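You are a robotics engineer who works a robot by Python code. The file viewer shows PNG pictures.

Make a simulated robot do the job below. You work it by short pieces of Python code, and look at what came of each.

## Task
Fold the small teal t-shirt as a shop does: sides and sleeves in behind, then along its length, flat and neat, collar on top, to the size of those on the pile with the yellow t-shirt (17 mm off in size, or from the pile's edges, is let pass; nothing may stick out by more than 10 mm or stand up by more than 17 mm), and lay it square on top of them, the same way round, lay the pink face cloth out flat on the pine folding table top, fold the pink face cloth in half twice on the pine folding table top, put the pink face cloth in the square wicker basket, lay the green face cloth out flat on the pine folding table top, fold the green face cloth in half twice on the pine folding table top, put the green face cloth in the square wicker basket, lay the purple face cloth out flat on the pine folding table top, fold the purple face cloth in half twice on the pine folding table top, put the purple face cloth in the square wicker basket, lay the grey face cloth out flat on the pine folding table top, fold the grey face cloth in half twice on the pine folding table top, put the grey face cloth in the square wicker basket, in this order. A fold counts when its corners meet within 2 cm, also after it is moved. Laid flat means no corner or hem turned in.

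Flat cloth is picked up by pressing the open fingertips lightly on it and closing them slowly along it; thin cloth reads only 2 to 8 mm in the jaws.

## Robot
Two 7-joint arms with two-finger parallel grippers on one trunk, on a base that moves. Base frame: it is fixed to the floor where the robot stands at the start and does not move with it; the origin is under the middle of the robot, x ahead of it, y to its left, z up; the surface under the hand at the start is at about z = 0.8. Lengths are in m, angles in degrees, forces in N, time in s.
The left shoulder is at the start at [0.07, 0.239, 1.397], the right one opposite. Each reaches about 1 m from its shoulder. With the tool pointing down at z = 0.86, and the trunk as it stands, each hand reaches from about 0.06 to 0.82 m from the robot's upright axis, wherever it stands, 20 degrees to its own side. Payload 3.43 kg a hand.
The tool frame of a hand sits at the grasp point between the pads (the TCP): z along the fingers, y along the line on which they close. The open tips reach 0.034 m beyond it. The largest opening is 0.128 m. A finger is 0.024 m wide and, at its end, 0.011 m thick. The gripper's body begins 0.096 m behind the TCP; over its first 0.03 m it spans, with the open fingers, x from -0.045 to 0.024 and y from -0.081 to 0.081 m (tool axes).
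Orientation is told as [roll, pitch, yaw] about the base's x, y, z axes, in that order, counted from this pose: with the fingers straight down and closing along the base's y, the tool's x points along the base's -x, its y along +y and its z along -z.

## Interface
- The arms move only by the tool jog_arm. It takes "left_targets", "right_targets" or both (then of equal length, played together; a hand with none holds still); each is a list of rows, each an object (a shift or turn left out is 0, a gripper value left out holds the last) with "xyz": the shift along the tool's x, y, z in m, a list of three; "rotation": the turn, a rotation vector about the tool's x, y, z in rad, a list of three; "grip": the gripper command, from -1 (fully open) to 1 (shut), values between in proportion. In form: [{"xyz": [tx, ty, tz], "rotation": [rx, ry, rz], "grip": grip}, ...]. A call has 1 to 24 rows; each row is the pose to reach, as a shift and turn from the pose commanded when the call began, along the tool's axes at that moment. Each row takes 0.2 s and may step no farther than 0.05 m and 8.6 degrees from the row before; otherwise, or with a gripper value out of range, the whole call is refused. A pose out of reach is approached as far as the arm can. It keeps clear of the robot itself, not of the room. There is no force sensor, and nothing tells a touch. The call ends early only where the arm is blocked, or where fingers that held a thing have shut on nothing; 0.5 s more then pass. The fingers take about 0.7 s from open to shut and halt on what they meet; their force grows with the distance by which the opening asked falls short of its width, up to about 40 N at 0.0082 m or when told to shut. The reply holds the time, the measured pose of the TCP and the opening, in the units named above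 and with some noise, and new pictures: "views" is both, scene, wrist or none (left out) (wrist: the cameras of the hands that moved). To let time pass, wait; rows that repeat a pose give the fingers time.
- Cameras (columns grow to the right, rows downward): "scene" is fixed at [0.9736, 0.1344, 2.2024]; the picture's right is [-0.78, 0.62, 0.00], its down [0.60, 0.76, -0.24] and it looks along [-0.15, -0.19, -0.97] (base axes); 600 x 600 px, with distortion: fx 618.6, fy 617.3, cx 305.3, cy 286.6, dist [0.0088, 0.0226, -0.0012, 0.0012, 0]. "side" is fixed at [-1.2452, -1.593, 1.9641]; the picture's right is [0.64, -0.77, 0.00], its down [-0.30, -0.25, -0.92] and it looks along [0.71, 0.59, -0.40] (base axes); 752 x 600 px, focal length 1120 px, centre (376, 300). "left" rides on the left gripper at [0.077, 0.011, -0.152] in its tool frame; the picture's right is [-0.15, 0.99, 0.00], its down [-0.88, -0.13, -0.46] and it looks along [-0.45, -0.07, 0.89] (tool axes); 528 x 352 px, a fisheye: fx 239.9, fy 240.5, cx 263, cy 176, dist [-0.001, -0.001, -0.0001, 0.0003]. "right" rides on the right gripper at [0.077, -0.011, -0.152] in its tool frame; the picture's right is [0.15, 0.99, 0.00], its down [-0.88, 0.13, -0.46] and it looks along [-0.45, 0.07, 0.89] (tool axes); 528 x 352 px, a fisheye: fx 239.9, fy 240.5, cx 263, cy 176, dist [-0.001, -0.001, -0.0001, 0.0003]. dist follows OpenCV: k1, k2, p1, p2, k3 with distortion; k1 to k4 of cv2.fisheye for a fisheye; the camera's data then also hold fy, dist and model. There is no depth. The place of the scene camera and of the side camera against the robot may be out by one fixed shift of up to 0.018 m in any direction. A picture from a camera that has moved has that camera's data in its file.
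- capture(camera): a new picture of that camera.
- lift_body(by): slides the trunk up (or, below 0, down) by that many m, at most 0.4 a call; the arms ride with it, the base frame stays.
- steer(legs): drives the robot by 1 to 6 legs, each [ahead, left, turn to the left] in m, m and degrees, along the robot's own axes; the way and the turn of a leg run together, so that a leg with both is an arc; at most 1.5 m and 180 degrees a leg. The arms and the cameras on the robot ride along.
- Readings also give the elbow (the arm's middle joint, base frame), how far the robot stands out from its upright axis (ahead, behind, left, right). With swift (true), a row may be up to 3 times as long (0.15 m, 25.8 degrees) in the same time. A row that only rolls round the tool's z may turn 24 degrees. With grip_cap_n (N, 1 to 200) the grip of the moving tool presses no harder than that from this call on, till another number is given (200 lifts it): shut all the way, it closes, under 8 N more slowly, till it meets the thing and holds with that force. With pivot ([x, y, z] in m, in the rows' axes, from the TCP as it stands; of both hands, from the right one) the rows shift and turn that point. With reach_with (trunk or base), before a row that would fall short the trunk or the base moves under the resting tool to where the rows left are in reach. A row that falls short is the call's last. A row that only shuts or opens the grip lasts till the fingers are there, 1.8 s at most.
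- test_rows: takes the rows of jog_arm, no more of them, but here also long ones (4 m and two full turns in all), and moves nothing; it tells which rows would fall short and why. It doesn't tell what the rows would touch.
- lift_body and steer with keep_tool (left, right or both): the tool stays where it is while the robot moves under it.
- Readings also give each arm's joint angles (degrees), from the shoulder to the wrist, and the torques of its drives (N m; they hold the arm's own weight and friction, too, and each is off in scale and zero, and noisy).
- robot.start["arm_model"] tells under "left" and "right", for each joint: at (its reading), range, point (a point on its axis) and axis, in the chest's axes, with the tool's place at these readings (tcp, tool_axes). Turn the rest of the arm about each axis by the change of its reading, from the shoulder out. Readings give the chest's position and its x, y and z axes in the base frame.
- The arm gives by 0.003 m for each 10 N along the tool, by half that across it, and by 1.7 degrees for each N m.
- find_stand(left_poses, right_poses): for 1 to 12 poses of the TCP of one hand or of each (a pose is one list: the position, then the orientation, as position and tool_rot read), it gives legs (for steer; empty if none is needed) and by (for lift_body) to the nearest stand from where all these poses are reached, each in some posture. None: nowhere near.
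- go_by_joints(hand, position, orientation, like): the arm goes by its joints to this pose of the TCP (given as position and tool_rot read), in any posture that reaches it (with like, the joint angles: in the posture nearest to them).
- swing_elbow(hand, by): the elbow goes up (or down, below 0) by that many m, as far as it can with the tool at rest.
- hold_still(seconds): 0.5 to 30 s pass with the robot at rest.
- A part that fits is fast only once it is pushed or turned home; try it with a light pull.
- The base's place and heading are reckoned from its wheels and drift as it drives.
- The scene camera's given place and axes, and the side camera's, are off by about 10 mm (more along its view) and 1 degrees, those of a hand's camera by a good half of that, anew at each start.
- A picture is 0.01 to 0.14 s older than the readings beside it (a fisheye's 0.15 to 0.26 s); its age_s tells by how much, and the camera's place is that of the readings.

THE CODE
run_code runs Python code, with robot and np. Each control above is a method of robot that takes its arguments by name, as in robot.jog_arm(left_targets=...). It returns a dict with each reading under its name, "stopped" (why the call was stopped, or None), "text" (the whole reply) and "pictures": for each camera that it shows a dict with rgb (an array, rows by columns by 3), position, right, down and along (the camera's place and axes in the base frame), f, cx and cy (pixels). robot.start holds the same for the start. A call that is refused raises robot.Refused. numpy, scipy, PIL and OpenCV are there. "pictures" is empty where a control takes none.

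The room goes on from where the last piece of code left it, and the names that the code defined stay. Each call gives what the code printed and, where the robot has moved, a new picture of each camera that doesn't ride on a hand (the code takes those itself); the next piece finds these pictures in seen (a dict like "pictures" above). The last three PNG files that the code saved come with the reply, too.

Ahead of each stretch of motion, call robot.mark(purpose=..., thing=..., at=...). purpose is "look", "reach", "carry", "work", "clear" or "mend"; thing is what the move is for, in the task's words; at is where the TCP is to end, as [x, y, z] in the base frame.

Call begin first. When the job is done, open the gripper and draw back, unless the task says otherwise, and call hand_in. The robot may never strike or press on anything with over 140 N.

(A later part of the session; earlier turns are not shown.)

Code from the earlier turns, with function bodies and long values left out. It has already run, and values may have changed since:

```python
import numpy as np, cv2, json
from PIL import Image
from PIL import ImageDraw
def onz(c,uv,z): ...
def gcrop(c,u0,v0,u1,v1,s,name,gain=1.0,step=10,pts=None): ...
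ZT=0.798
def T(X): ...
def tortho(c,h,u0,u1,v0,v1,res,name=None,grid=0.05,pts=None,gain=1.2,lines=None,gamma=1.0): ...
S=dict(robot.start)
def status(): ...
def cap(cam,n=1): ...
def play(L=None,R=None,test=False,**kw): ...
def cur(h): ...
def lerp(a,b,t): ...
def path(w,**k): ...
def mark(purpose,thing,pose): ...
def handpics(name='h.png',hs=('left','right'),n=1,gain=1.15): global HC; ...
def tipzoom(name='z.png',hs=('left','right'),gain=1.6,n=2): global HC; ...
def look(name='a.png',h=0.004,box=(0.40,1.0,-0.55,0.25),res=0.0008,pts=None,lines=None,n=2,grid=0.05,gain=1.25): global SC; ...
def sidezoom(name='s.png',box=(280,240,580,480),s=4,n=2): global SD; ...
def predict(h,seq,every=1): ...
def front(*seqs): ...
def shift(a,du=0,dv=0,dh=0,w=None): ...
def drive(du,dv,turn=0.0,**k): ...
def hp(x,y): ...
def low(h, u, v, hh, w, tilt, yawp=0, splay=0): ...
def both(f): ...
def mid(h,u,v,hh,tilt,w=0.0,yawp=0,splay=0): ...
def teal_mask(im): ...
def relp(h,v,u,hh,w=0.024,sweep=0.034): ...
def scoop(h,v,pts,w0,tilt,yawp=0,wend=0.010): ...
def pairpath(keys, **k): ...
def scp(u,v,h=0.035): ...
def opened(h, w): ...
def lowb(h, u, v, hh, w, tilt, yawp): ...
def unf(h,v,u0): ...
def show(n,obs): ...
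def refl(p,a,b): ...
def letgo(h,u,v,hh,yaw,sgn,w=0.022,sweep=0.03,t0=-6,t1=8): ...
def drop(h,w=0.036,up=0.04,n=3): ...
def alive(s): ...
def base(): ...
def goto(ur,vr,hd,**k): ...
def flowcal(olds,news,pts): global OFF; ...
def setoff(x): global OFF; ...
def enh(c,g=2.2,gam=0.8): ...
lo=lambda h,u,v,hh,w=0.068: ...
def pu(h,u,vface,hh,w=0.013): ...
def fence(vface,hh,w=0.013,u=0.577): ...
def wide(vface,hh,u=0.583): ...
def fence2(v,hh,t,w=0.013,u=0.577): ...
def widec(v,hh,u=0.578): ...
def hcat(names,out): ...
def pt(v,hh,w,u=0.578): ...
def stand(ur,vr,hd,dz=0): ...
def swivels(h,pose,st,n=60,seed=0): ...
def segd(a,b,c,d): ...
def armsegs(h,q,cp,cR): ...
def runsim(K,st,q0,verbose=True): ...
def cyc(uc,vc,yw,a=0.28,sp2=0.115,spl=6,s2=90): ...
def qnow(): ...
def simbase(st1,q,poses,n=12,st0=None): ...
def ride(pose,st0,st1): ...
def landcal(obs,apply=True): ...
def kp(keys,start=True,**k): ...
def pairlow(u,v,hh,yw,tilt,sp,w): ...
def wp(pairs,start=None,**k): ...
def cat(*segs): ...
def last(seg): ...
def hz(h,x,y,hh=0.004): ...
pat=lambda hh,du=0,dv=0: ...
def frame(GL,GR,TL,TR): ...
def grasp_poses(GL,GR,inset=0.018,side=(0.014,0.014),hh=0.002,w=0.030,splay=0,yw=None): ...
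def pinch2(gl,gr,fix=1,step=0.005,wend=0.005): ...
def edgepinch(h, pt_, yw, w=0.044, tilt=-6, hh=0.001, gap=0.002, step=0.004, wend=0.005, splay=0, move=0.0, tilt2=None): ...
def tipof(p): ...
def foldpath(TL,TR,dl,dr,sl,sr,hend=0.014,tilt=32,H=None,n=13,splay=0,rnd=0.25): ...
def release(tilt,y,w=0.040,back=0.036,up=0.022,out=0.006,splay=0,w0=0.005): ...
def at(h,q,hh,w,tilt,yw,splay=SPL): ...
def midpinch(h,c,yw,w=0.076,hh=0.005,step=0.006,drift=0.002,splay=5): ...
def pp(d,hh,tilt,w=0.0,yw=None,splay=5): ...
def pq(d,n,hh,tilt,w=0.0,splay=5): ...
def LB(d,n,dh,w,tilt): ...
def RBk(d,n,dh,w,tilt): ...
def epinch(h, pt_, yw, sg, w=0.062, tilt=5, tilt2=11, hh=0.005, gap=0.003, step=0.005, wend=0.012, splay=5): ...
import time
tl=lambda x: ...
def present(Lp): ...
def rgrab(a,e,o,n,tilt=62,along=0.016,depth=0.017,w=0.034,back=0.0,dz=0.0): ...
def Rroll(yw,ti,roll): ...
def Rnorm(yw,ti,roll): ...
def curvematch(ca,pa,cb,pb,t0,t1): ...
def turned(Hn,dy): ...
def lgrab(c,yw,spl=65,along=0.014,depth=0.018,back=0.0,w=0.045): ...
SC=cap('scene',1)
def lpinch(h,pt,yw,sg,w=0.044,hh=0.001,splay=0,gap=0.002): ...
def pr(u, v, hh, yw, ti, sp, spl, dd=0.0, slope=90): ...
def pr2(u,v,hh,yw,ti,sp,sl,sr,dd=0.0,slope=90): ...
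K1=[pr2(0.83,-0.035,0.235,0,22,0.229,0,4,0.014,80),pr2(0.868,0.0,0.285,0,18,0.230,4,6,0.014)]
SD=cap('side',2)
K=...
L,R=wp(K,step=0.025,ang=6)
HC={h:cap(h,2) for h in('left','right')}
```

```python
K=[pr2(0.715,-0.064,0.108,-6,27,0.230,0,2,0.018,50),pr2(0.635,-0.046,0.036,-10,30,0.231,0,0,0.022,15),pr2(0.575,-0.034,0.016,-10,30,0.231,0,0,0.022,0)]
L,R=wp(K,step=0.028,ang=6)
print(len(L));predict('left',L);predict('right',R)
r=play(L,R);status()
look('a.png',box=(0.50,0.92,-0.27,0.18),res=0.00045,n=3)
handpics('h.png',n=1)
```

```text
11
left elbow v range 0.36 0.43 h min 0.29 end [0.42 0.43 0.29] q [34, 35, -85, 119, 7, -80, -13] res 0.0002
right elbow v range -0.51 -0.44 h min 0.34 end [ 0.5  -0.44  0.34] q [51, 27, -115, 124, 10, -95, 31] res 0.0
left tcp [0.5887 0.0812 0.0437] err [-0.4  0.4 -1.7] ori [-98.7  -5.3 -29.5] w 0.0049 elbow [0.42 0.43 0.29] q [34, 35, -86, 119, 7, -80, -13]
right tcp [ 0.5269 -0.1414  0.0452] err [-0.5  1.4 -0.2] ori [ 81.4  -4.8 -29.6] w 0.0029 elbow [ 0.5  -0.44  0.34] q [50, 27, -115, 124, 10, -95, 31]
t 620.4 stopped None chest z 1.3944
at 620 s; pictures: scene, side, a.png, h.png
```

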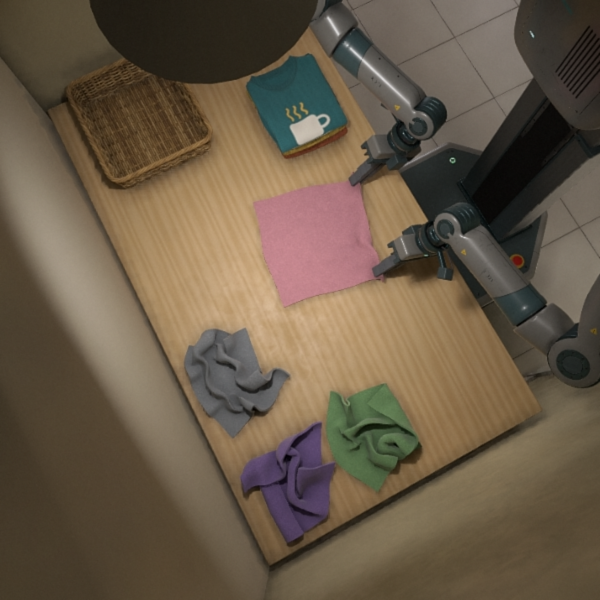

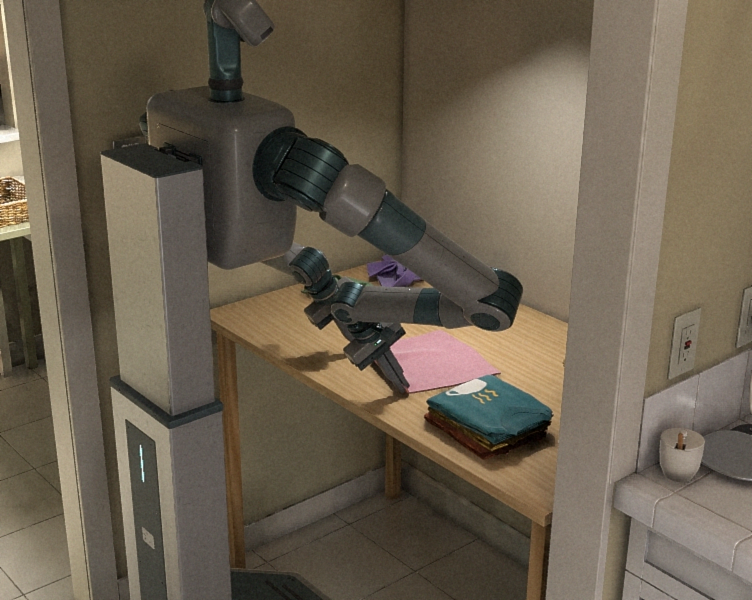

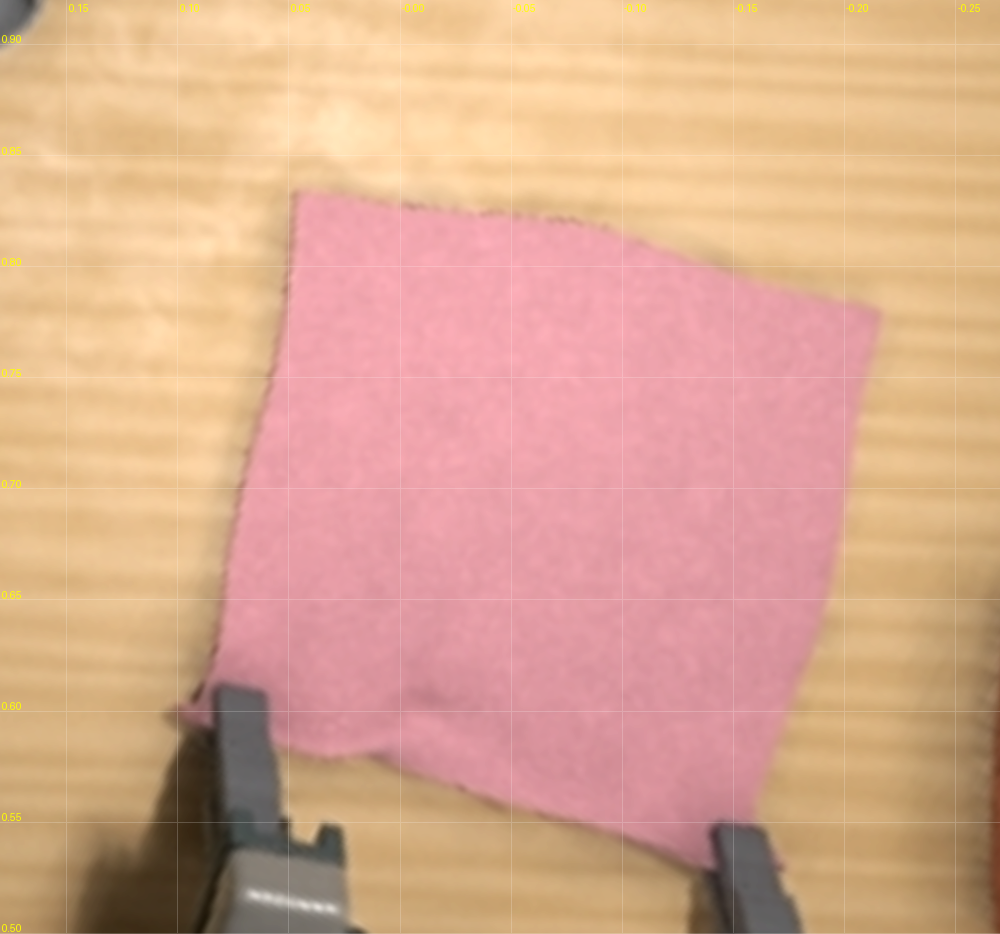

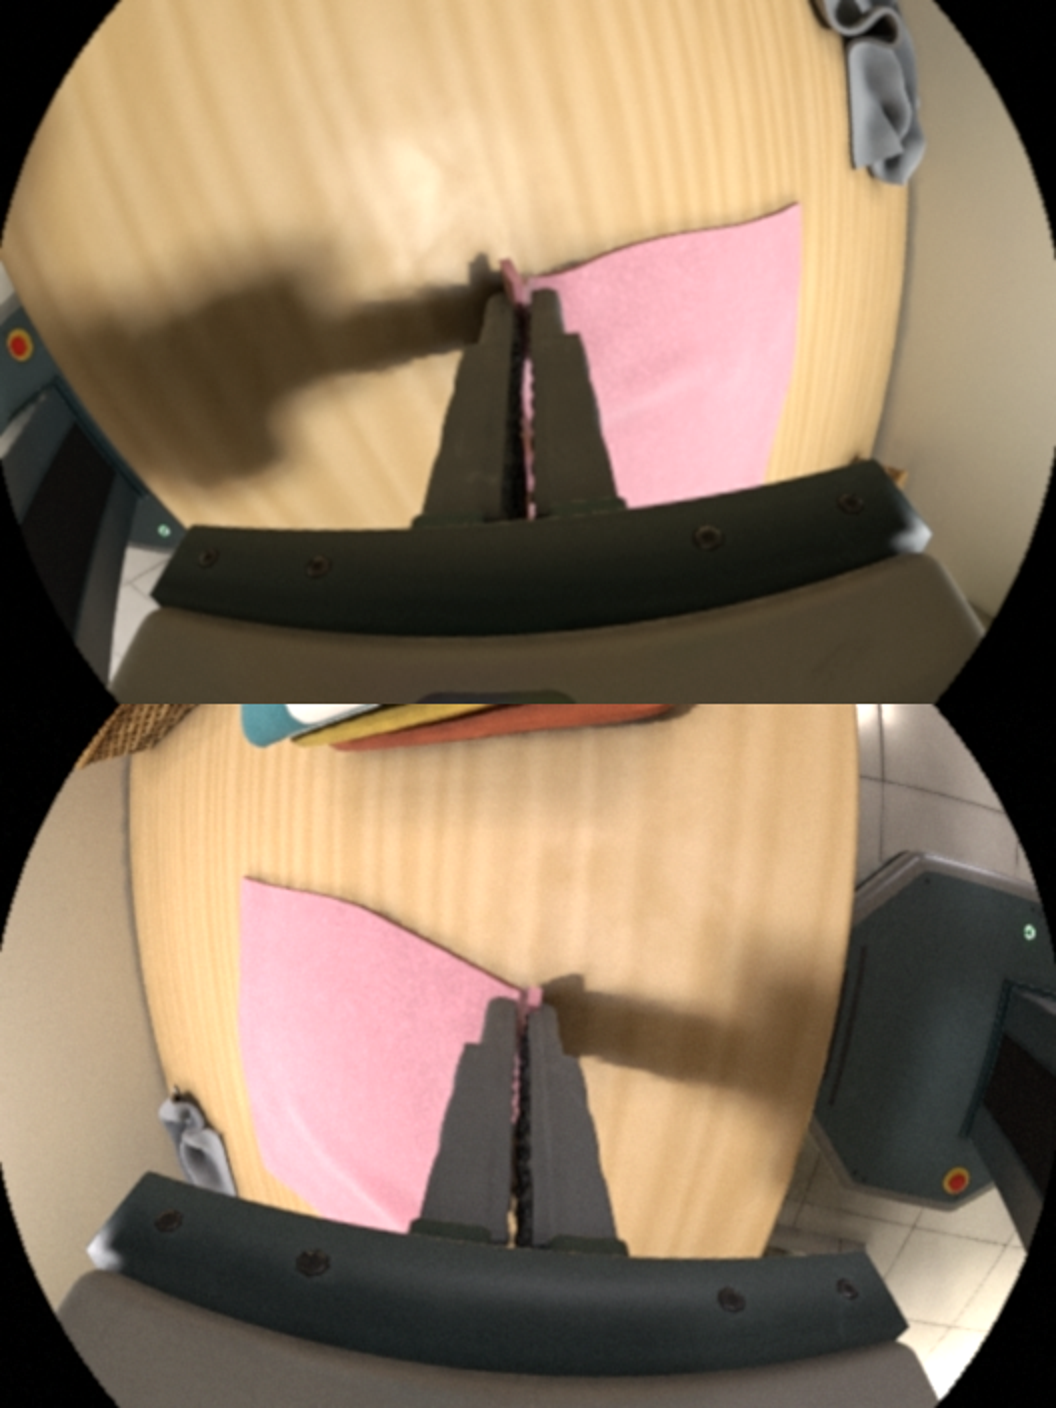

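```python
L,R=release(30,-10,w=0.040,back=0.04,up=0.022)
mark('clear','pink face cloth',L[-1])
r=play(L,R);status()
look('a.png',box=(0.48,0.90,-0.27,0.18),res=0.00045,n=3)
handpics('h.png',n=2)
sidezoom('s.png',box=(330,300,520,420),s=6,n=3)
```

```text
left tcp [0.566  0.0919 0.0949] err [ 0.3  0.9 -1.3] ori [-98.8  -5.1 -29.5] w 0.04 elbow [0.41 0.45 0.3 ] q [34, 38, -84, 130, 8, -88, -13]
right tcp [ 0.5013 -0.1444  0.096 ] err [-0.5  0.  -0.2] ori [ 81.3  -4.9 -29.5] w 0.0403 elbow [ 0.51 -0.44  0.34] q [52, 27, -115, 134, 12, -104, 33]
t 622.3 stopped None chest z 1.3952
at 622 s; pictures: scene, side, a.png, h.png, s.png
```

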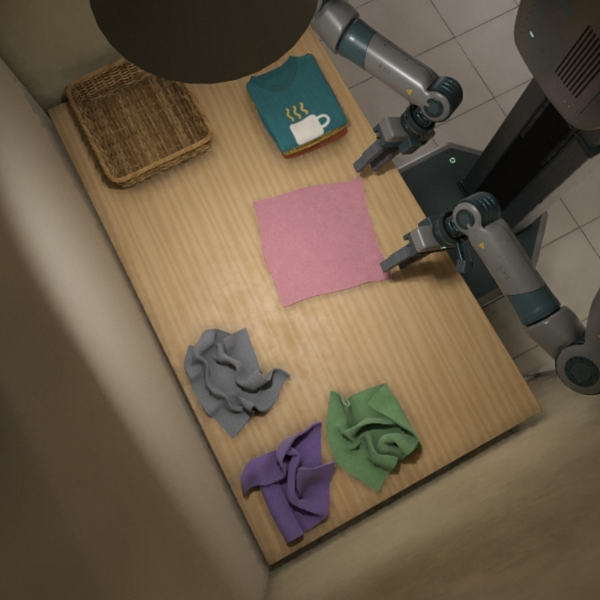

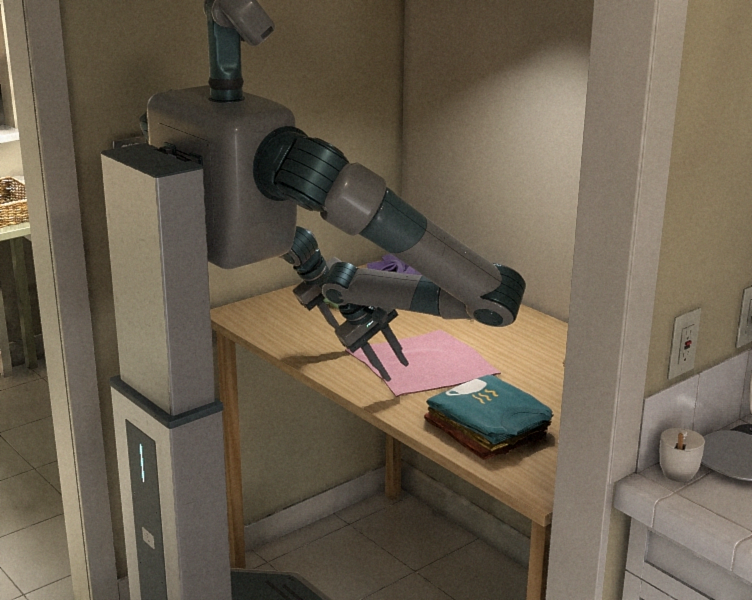

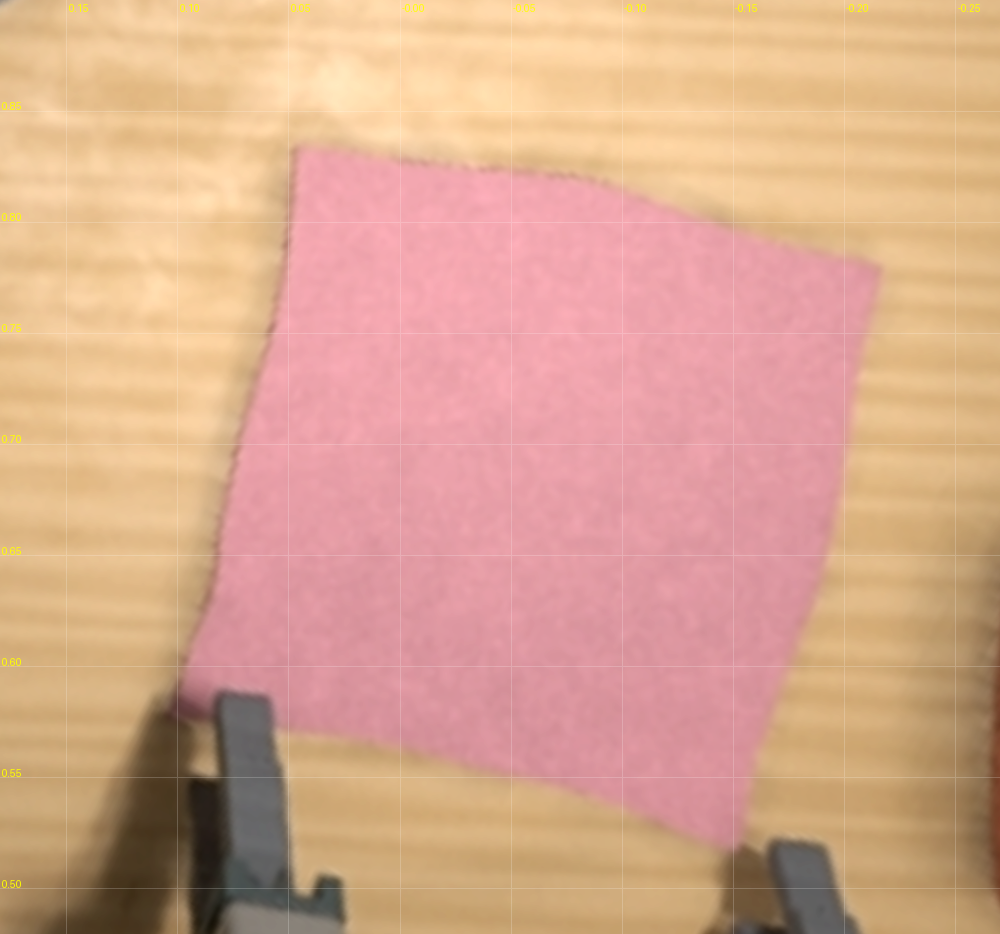

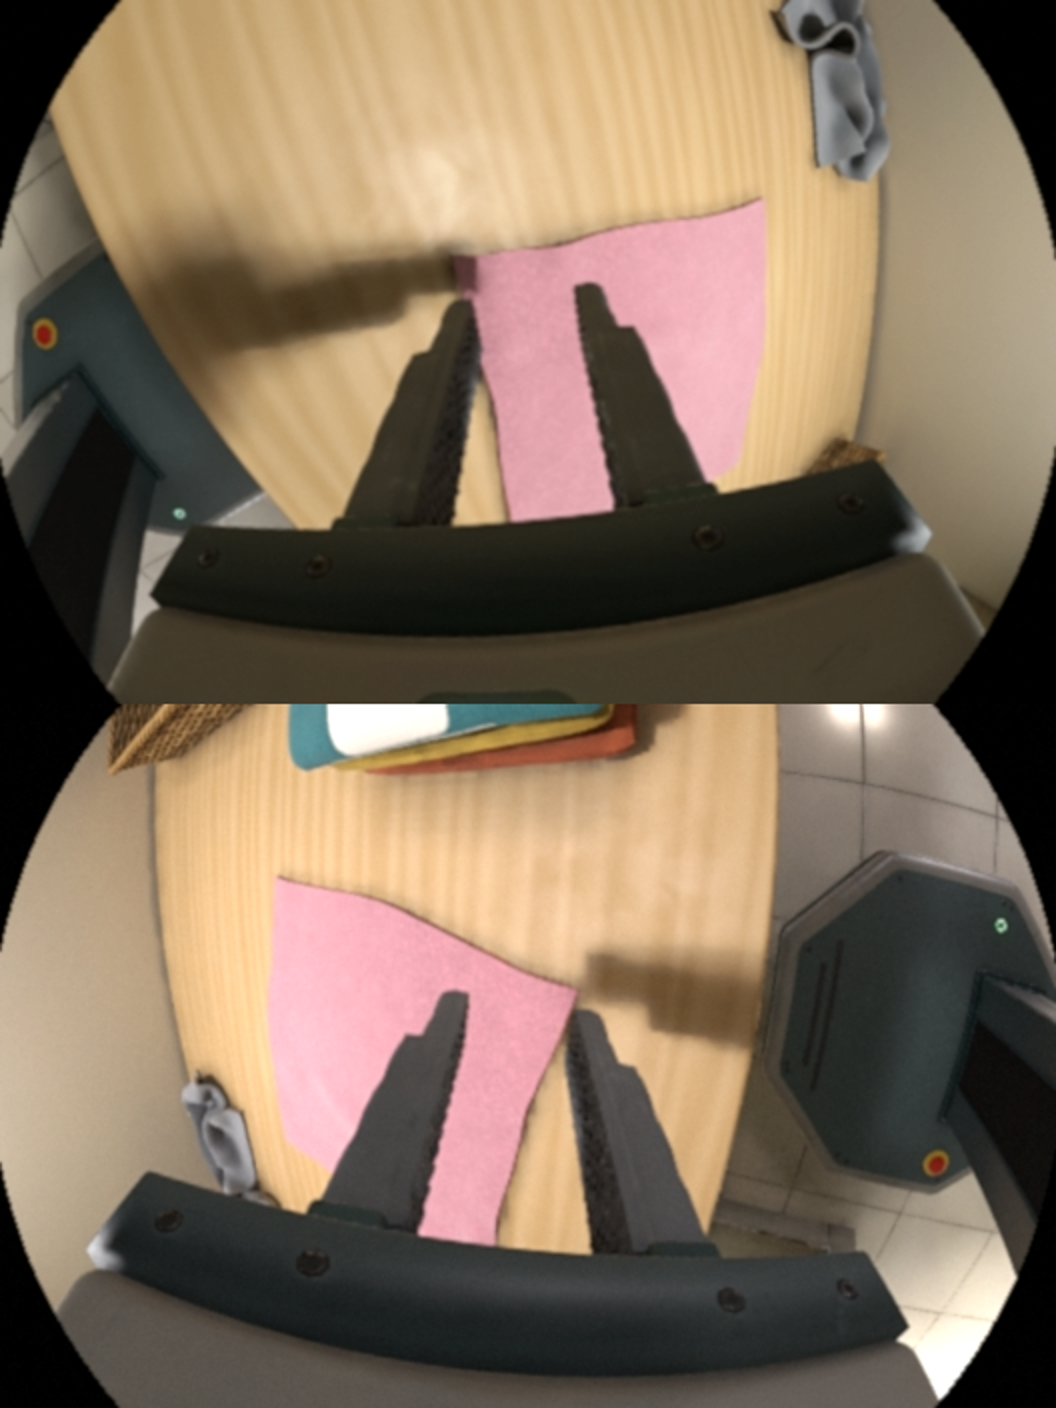

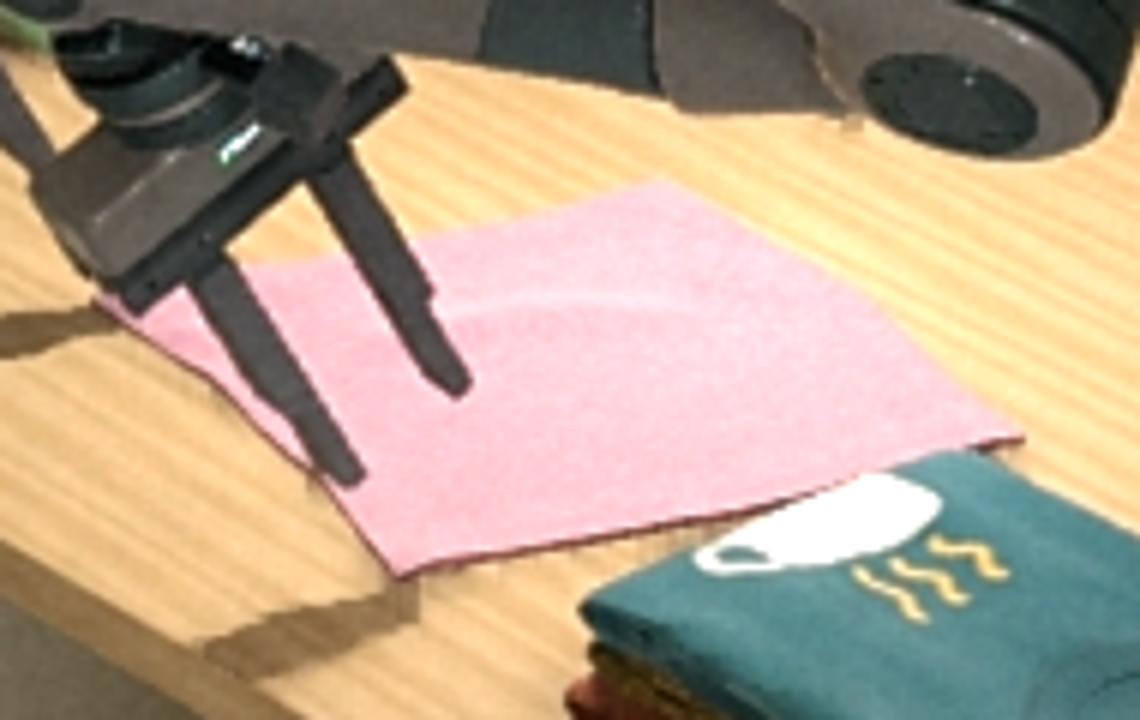

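```python
def cmask(im,col):
    r,g,b=[im[...,i].astype(float) for i in range(3)];s=r+g+b+1
    if col=='pink': return (b-g)/s>-0.005
    if col=='green': return (g-r)/s>0.01
    if col=='purple': return (b-g)/s>0.02
    if col=='grey': return (r-b)/s<0.06
def corners(c,col,guess,h=0.004,rad=0.022,res=0.0003,inner=0.03):
    # sharpest point of the outline near each guess, along the line from the cloth's middle
    G=np.array(guess,float)[:,:2];cen=G.mean(0);out=[]
    for g in G:
        im=tortho(c,h,g[0]-rad,g[0]+rad,g[1]-rad,g[1]+rad,res,gain=1.0);m=cv2.morphologyEx(cmask(im,col).astype(np.uint8),cv2.MORPH_OPEN,np.ones((3,3)))>0
        ii,jj=np.nonzero(m)
        if not len(ii): out.append([np.nan,np.nan]);continue
        P=np.stack([g[0]+rad-ii*res,g[1]+rad-jj*res],1);d=(g-cen)/np.linalg.norm(g-cen);s_=P@d;out.append(P[s_>s_.max()-0.0006].mean(0)+d*0.001)
    return np.array(out)
gs=[(0.578,0.103),(0.517,-0.151),(0.834,0.047),(0.780,-0.216)]
print('scene',corners(SC,'pink',gs).round(4).tolist())
print('left',corners(HC['left'],'pink',gs).round(4).tolist())
print('right',corners(HC['right'],'pink',gs).round(4).tolist())
print(hz('left',455,256),hz('left',763,198),hz('right',578,989),hz('right',277,877))
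```

```text
scene [[0.5808, 0.0992], [0.5063, -0.1732], [0.8317, 0.0442], [0.7782, -0.2134]]
left [[0.5838, 0.0983], [nan, nan], [0.8333, 0.0418], [0.7759, -0.2131]]
right [[0.556, 0.1257], [0.5041, -0.1309], [0.8339, 0.0421], [0.7796, -0.2147]]
[0.58096192 0.10539321 0.004     ] [0.83627425 0.04421713 0.004     ] [ 0.51774277 -0.15071836  0.004     ] [ 0.77831416 -0.21662865  0.004     ]
at 622 s; pictures: none, as the robot has not moved
```

```python
def uv(a): return np.array([np.cos(np.radians(a)),np.sin(np.radians(a))])
FL,FR,NL,NR=[np.array(x) for x in[(0.835,0.045),(0.779,-0.216),(0.580,0.104),(0.5175,-0.151)]]
ywl,ywr=-8,-12
pl=FL+uv(ywl-90)*0.0155;pr_=FR+uv(ywr+90)*0.0155
sL,rL,pinL=lpinch('left',pl,ywl,1);sR,rR,pinR=lpinch('right',pr_,ywr,1)
hv=(shift(sL,dh=0.035),shift(sR,dh=0.035))
mid=tuple(shift(lerp(cur(h),hv[i],0.55),dh=0.02) for i,h in enumerate(('left','right')))
L,R=wp([mid,hv],step=0.04,ang=7)
print(len(L));predict('left',L+[sL]);predict('right',R+[sR])
mark('reach','pink face cloth',sL)
r=play(L,R);status()
def pinchview(pL,pR,name='a.png',h=0.004,rad=0.05,n=2):
    global HC
    HC={k:cap(k,n) for k in('left','right')};ims=[]
    for k,P in(('left',pL),('right',pR)):
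        if P is None: continue
        c=np.mean([p[:2] for p in P],0);tortho(HC[k],h,c[0]-rad,c[0]+rad,c[1]-rad,c[1]+rad,rad/330,'tmp.jpg'.replace('jpg','bmp'),grid=None,gain=1.25) if False else None
        im=tortho(HC[k],h,c[0]-rad,c[0]+rad,c[1]-rad,c[1]+rad,rad/330,gain=1.25);I=Image.fromarray(im).convert('RGBA');ov=Image.new('RGBA',I.size,(0,0,0,0));D=ImageDraw.Draw(ov);res=rad/330
        for x in np.arange(np.ceil((c[0]-rad)*100)/100,c[0]+rad,0.01): y=(c[0]+rad-x)/res;D.line([(0,y),(I.size[0],y)],fill=(255,255,255,50));D.text((2,y-11),'%.2f'%x,fill=(255,255,0,255))
        for x in np.arange(np.ceil((c[1]-rad)*100)/100,c[1]+rad,0.01): y=(c[1]+rad-x)/res;D.line([(y,0),(y,I.size[1])],fill=(255,255,255,50));D.text((y+2,2),'%.2f'%x,fill=(255,255,0,255))
        for p in P: a=(c[1]+rad-p[1])/res;b=(c[0]+rad-p[0])/res;D.ellipse([a-4,b-4,a+4,b+4],outline=(255,0,0,255),width=2)
        ims.append(np.array(Image.alpha_composite(I,ov).convert('RGB'))[:659,:659])
    Image.fromarray(np.hstack(ims)).save(name)
pinchview([FL,pl,pinL],[FR,pr_,pinR])
```

```text
8
left elbow v range 0.21 0.44 h min 0.31 end [0.57 0.21 0.37] q [57, 4, -74, 44, 61, -79, -59] res 0.0001
right elbow v range -0.48 -0.41 h min 0.36 end [ 0.57 -0.41  0.42] q [65, 24, -100, 69, 79, -66, -30] res 0.0001
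left tcp [0.8161 0.032  0.0666] err [ 0.2 -0.  -1.4] ori [-98.2   0.6   4.7] w 0.0429 elbow [0.58 0.24 0.38] q [58, 8, -73, 54, 60, -84, -54]
right tcp [ 0.7652 -0.1972  0.0675] err [-0.3  0.1 -0.5] ori [78.   1.   4.7] w 0.0432 elbow [ 0.57 -0.43  0.44] q [67, 27, -98, 76, 78, -70, -26]
t 624.9 stopped None chest z 1.3953
at 625 s; pictures: scene, side, a.png
```

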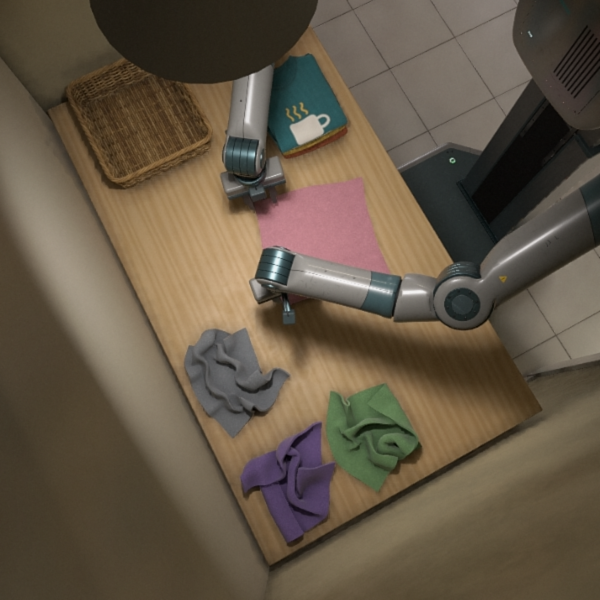

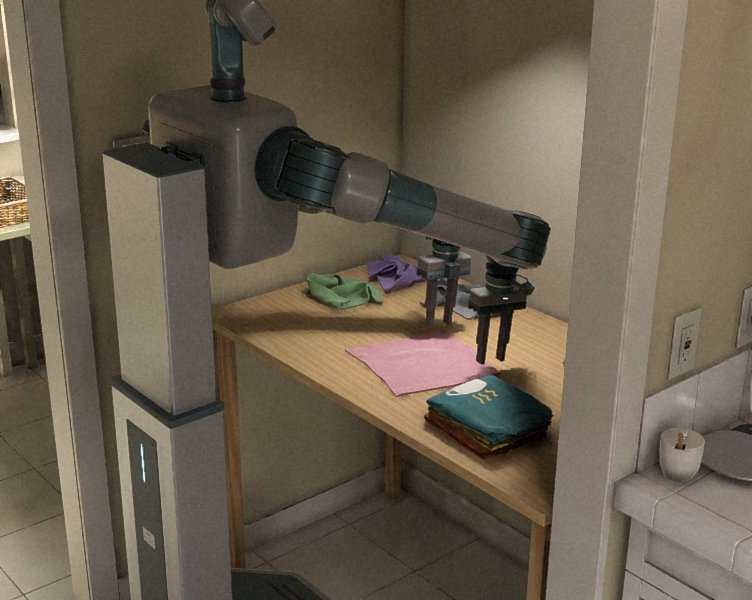

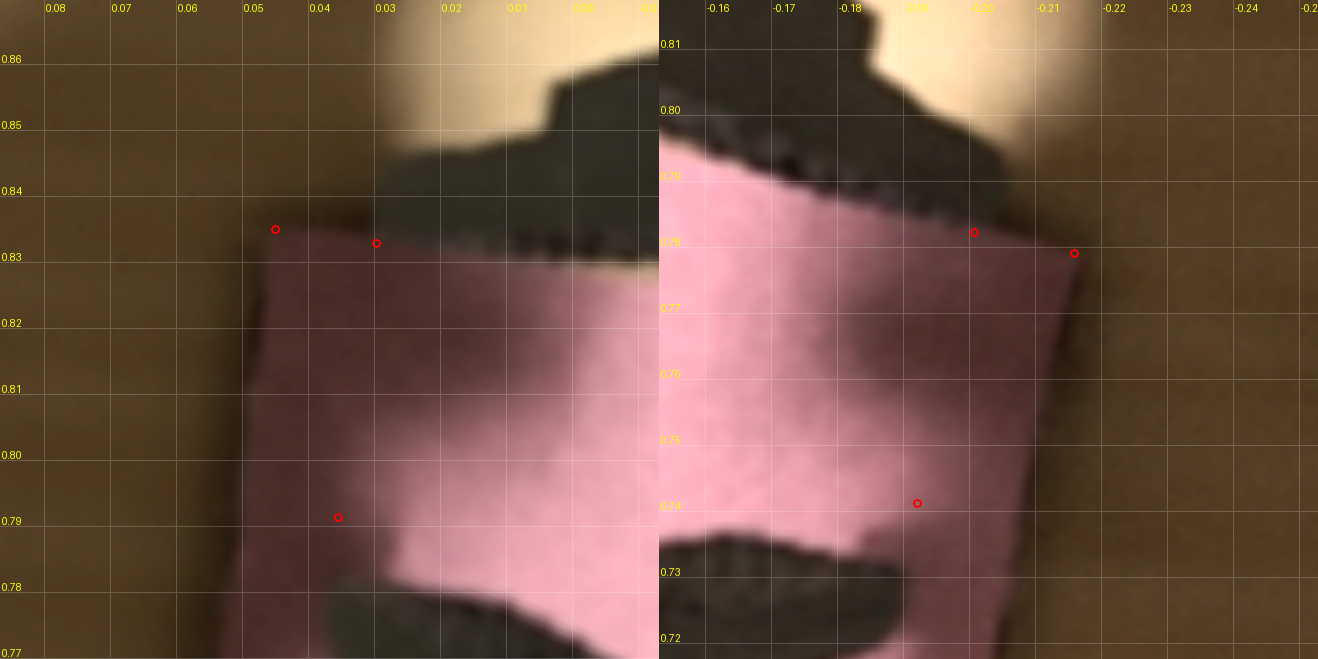

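```python
def dopinch(sL,rL,sR,rR,e=(0,0),lift=0.02,**kw):
    seqs=[]
    for h,s_,r_ in(('left',sL,rL),('right',sR,rR)):
        if s_ is None: seqs.append(None);continue
        dn=path([cur(h),shift(s_,dh=0.012),s_],step=0.013)
        seqs.append(dn+r_+[shift(r_[-1],dh=0.003),shift(r_[-1],e[0]*0.3,e[1]*0.3,lift*0.5),shift(r_[-1],e[0],e[1],lift)])
    if all(s is not None for s in seqs): seqs=front(*seqs)
    r=play(*seqs,**kw);print('w',S['left_width'],S['right_width'],r['stopped']);return r
mark('reach','pink face cloth',rL[-1])
r=dopinch(sL,rL,sR,rR,e=-uv(-10)*0.008,lift=0.022,grip_cap_n=20);status()
tipzoom('z.png')
```

```text
w 0.0052 0.0046 None
left tcp [0.791  0.0365 0.0557] err [ 0.5  0.6 -0.6] ori [-98.2   1.    7.9] w 0.0052 elbow [0.57 0.25 0.37] q [56, 9, -74, 57, 62, -86, -53]
right tcp [ 0.7409 -0.1922  0.0556] err [ 0.5  0.  -0.7] ori [78.1  1.7  7.8] w 0.0046 elbow [ 0.56 -0.43  0.43] q [65, 27, -97, 77, 79, -71, -26]
t 629.5 stopped None chest z 1.3952
at 629 s; pictures: scene, side, z.png
```

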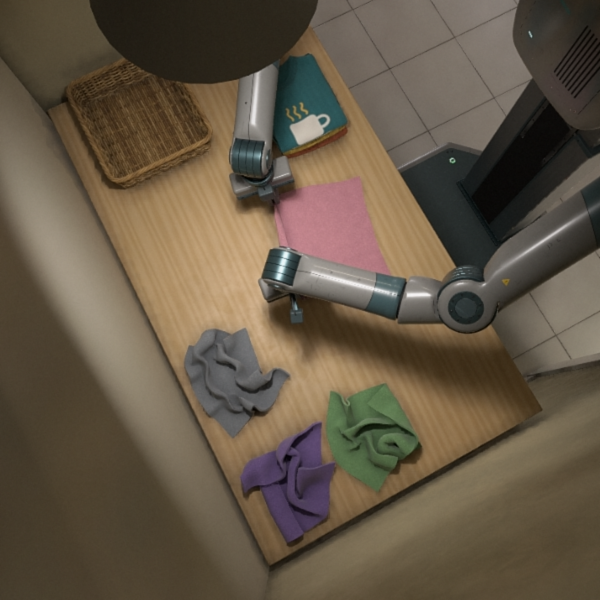

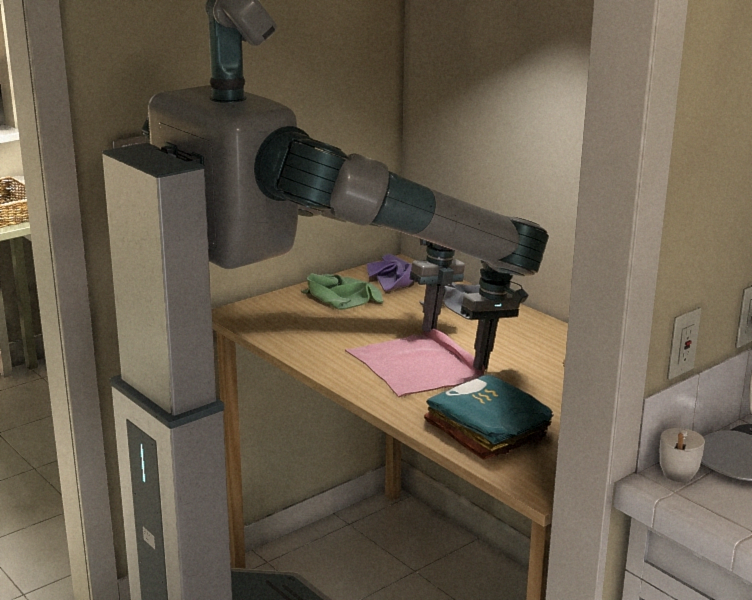

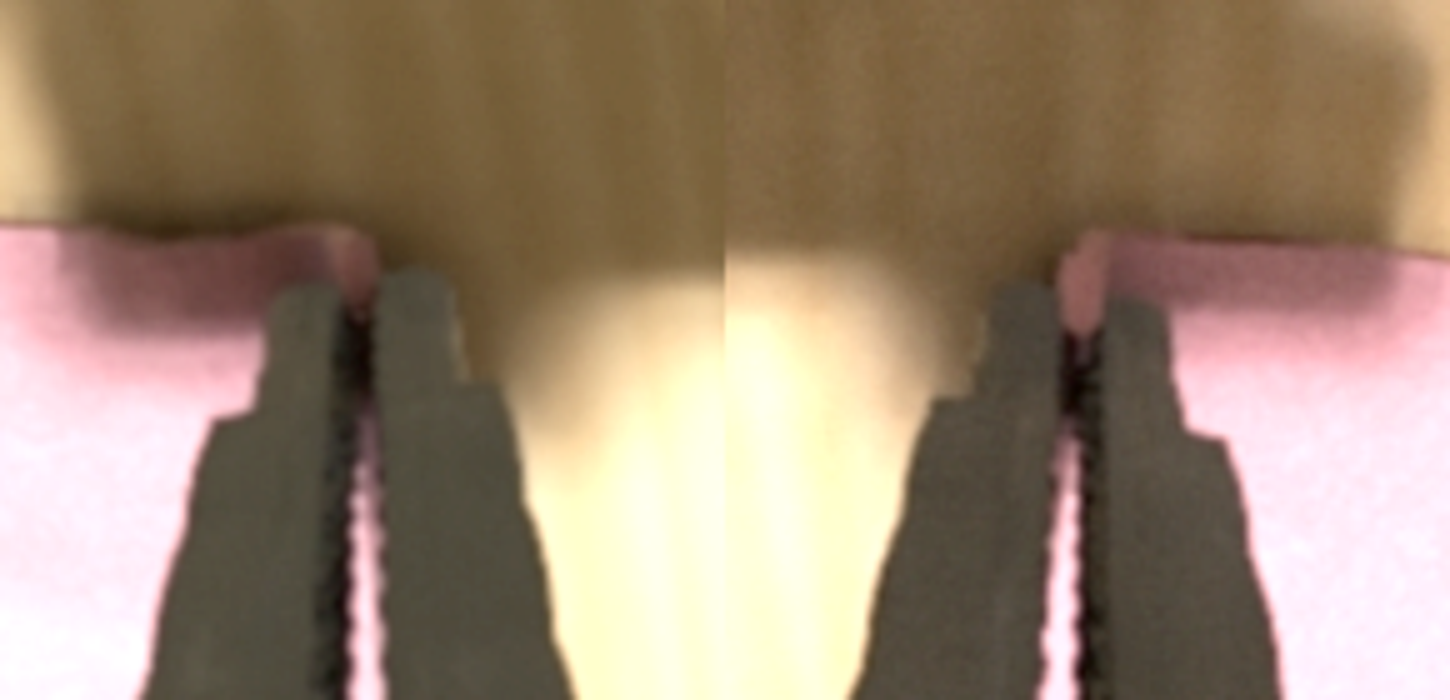

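```python
(L,R),y1=foldpath(NL,NR,0.036,0.036,0.0148,0.0148,hend=0.014,tilt=32)
predict('left',L);predict('right',R)
mark('work','pink face cloth',L[-1])
r=play(L,R);status()
look('a.png',box=(0.48,0.80,-0.24,0.16),res=0.0004,n=3)
tipzoom('z.png',gain=1.3)
```

```text
yaw -13.8 targets {'left': array([0.61144192, 0.08105559]), 'right': array([ 0.55598826, -0.14519534])} H 0.081
left elbow v range 0.28 0.44 h min 0.3 end [0.41 0.44 0.3 ] q [33, 37, -86, 119, 5, -75, -16] res 0.0
right elbow v range -0.48 -0.42 h min 0.34 end [ 0.51 -0.42  0.34] q [52, 25, -116, 121, 11, -97, 35] res 0.0
left tcp [0.5932 0.0865 0.0418] err [-0.7  1.2 -1. ] ori [-101.7   -7.2  -31.5] w 0.0049 elbow [0.4  0.44 0.29] q [32, 37, -85, 119, 4, -76, -16]
right tcp [ 0.5385 -0.1398  0.0431] err [0.  1.1 0.3] ori [ 78.6  -7.3 -31.3] w 0.0046 elbow [ 0.51 -0.42  0.34] q [51, 25, -116, 122, 10, -97, 35]
t 633.2 stopped None chest z 1.3952
at 633 s; pictures: scene, side, a.png, z.png
```

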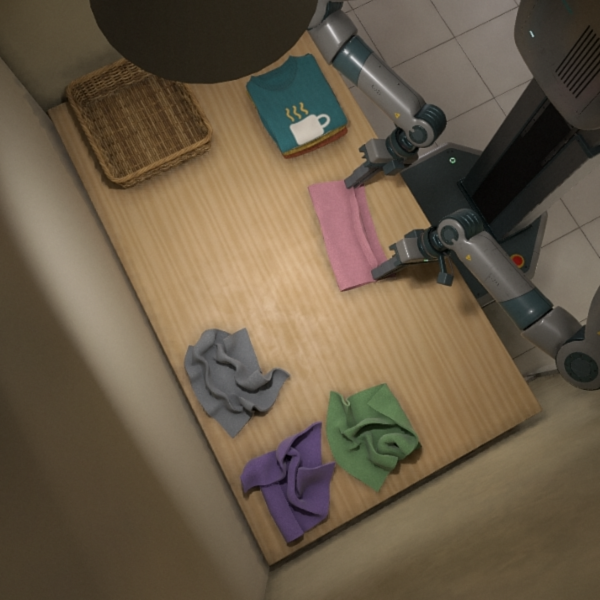

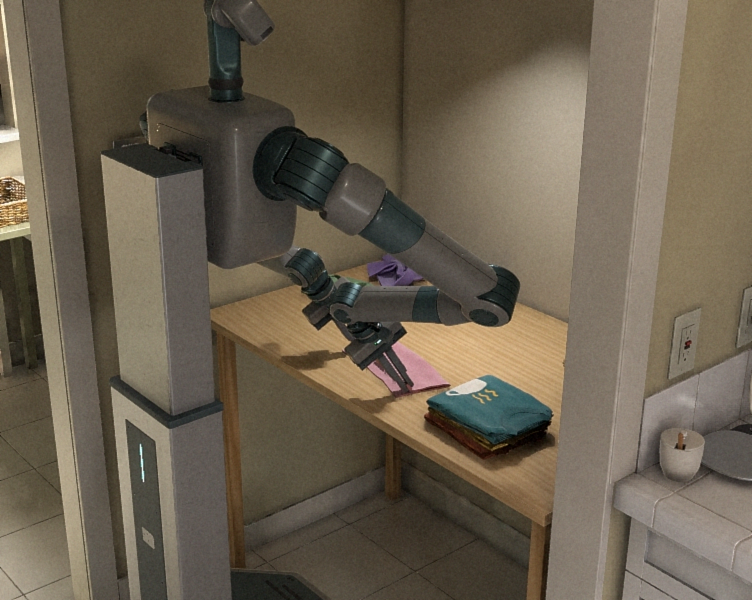

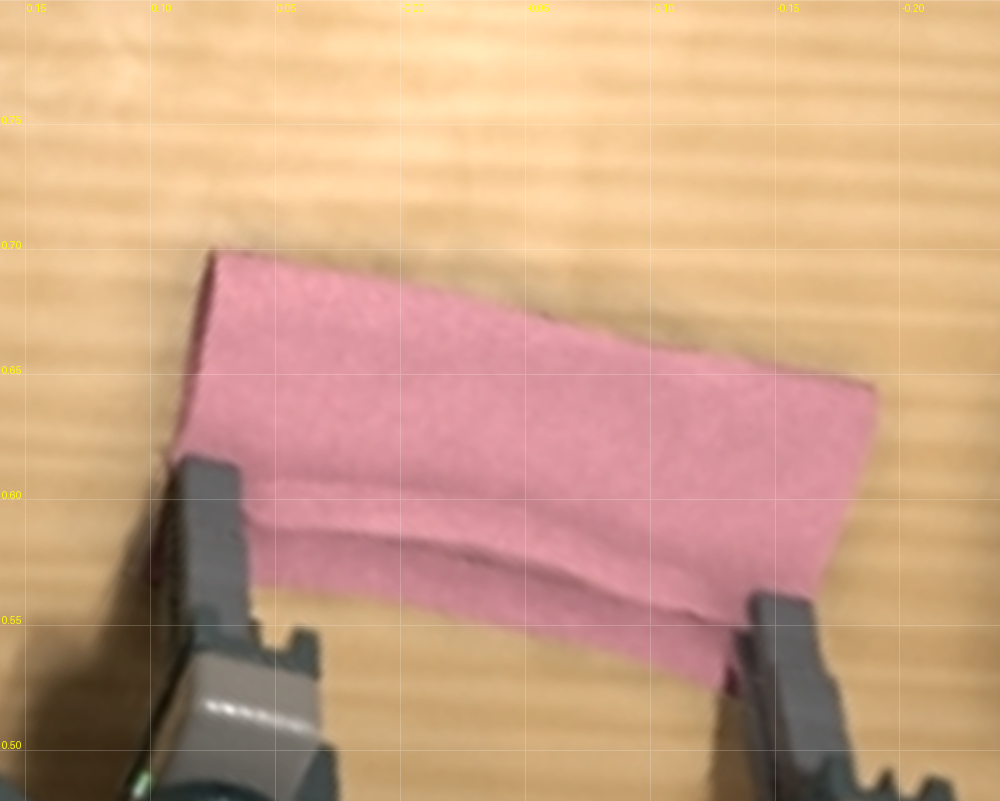

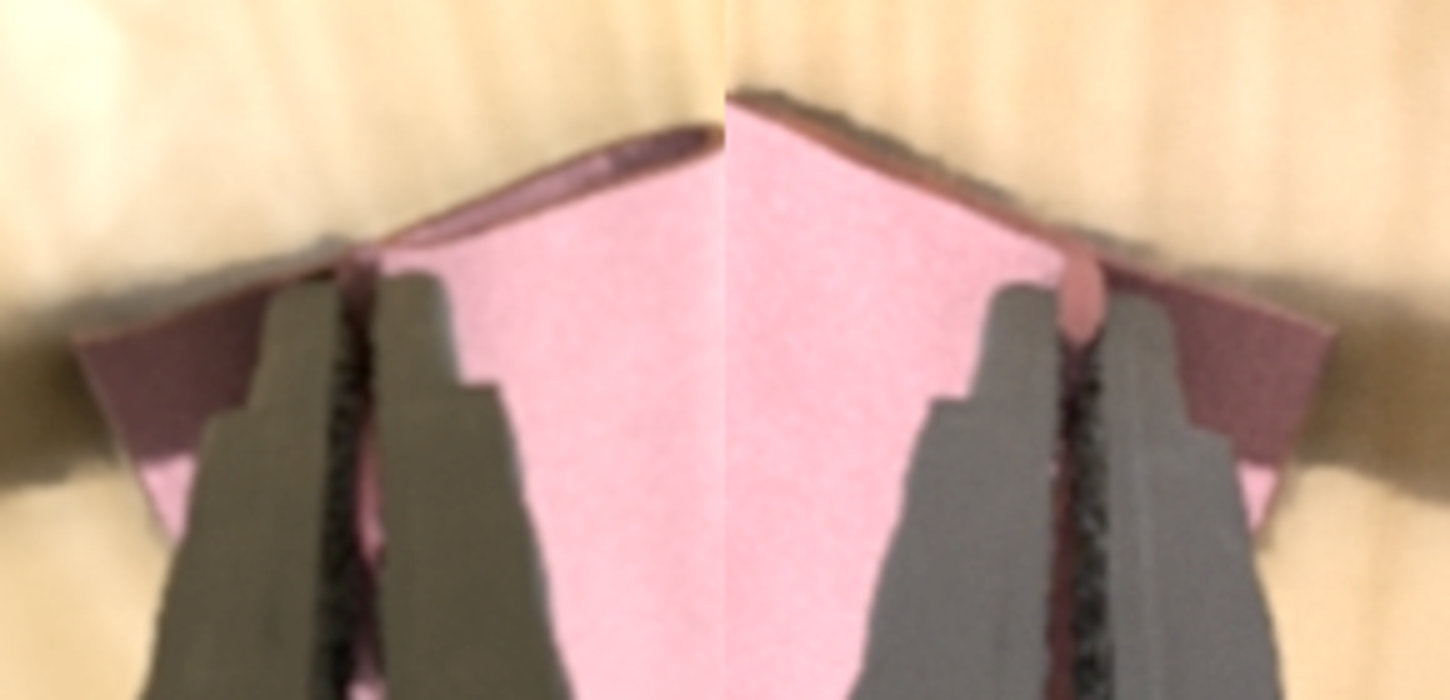

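```python
def tz(h,x,y,hh=0.004): return T(onz(HC[h],(190+(x%725)/5-0.4,90+y/5-0.4),ZT+hh)[0])
print(tz('left',75,342).round(4),tz('right',1335,330).round(4))
L,R=release(32,y1)
mark('clear','pink face cloth',L[-1])
r=play(L,R);status()
look('a.png',box=(0.48,0.80,-0.24,0.16),res=0.0004,n=3)
handpics('h.png',n=2)
sidezoom('s.png',box=(330,320,470,410),s=8,n=3)
```

```text
[0.5699 0.1061 0.004 ] [ 0.5141 -0.1522  0.004 ]
left tcp [0.575  0.0974 0.0921] err [ 0.1  1.2 -2. ] ori [-101.7   -7.3  -31.5] w 0.0403 elbow [0.41 0.46 0.31] q [34, 40, -84, 129, 6, -82, -16]
right tcp [ 0.5167 -0.141   0.0934] err [ 0.2  0.7 -0.7] ori [ 78.4  -7.2 -31.2] w 0.04 elbow [ 0.52 -0.42  0.35] q [53, 26, -115, 131, 13, -106, 36]
t 635.7 stopped None chest z 1.395
at 636 s; pictures: scene, side, a.png, h.png, s.png
```

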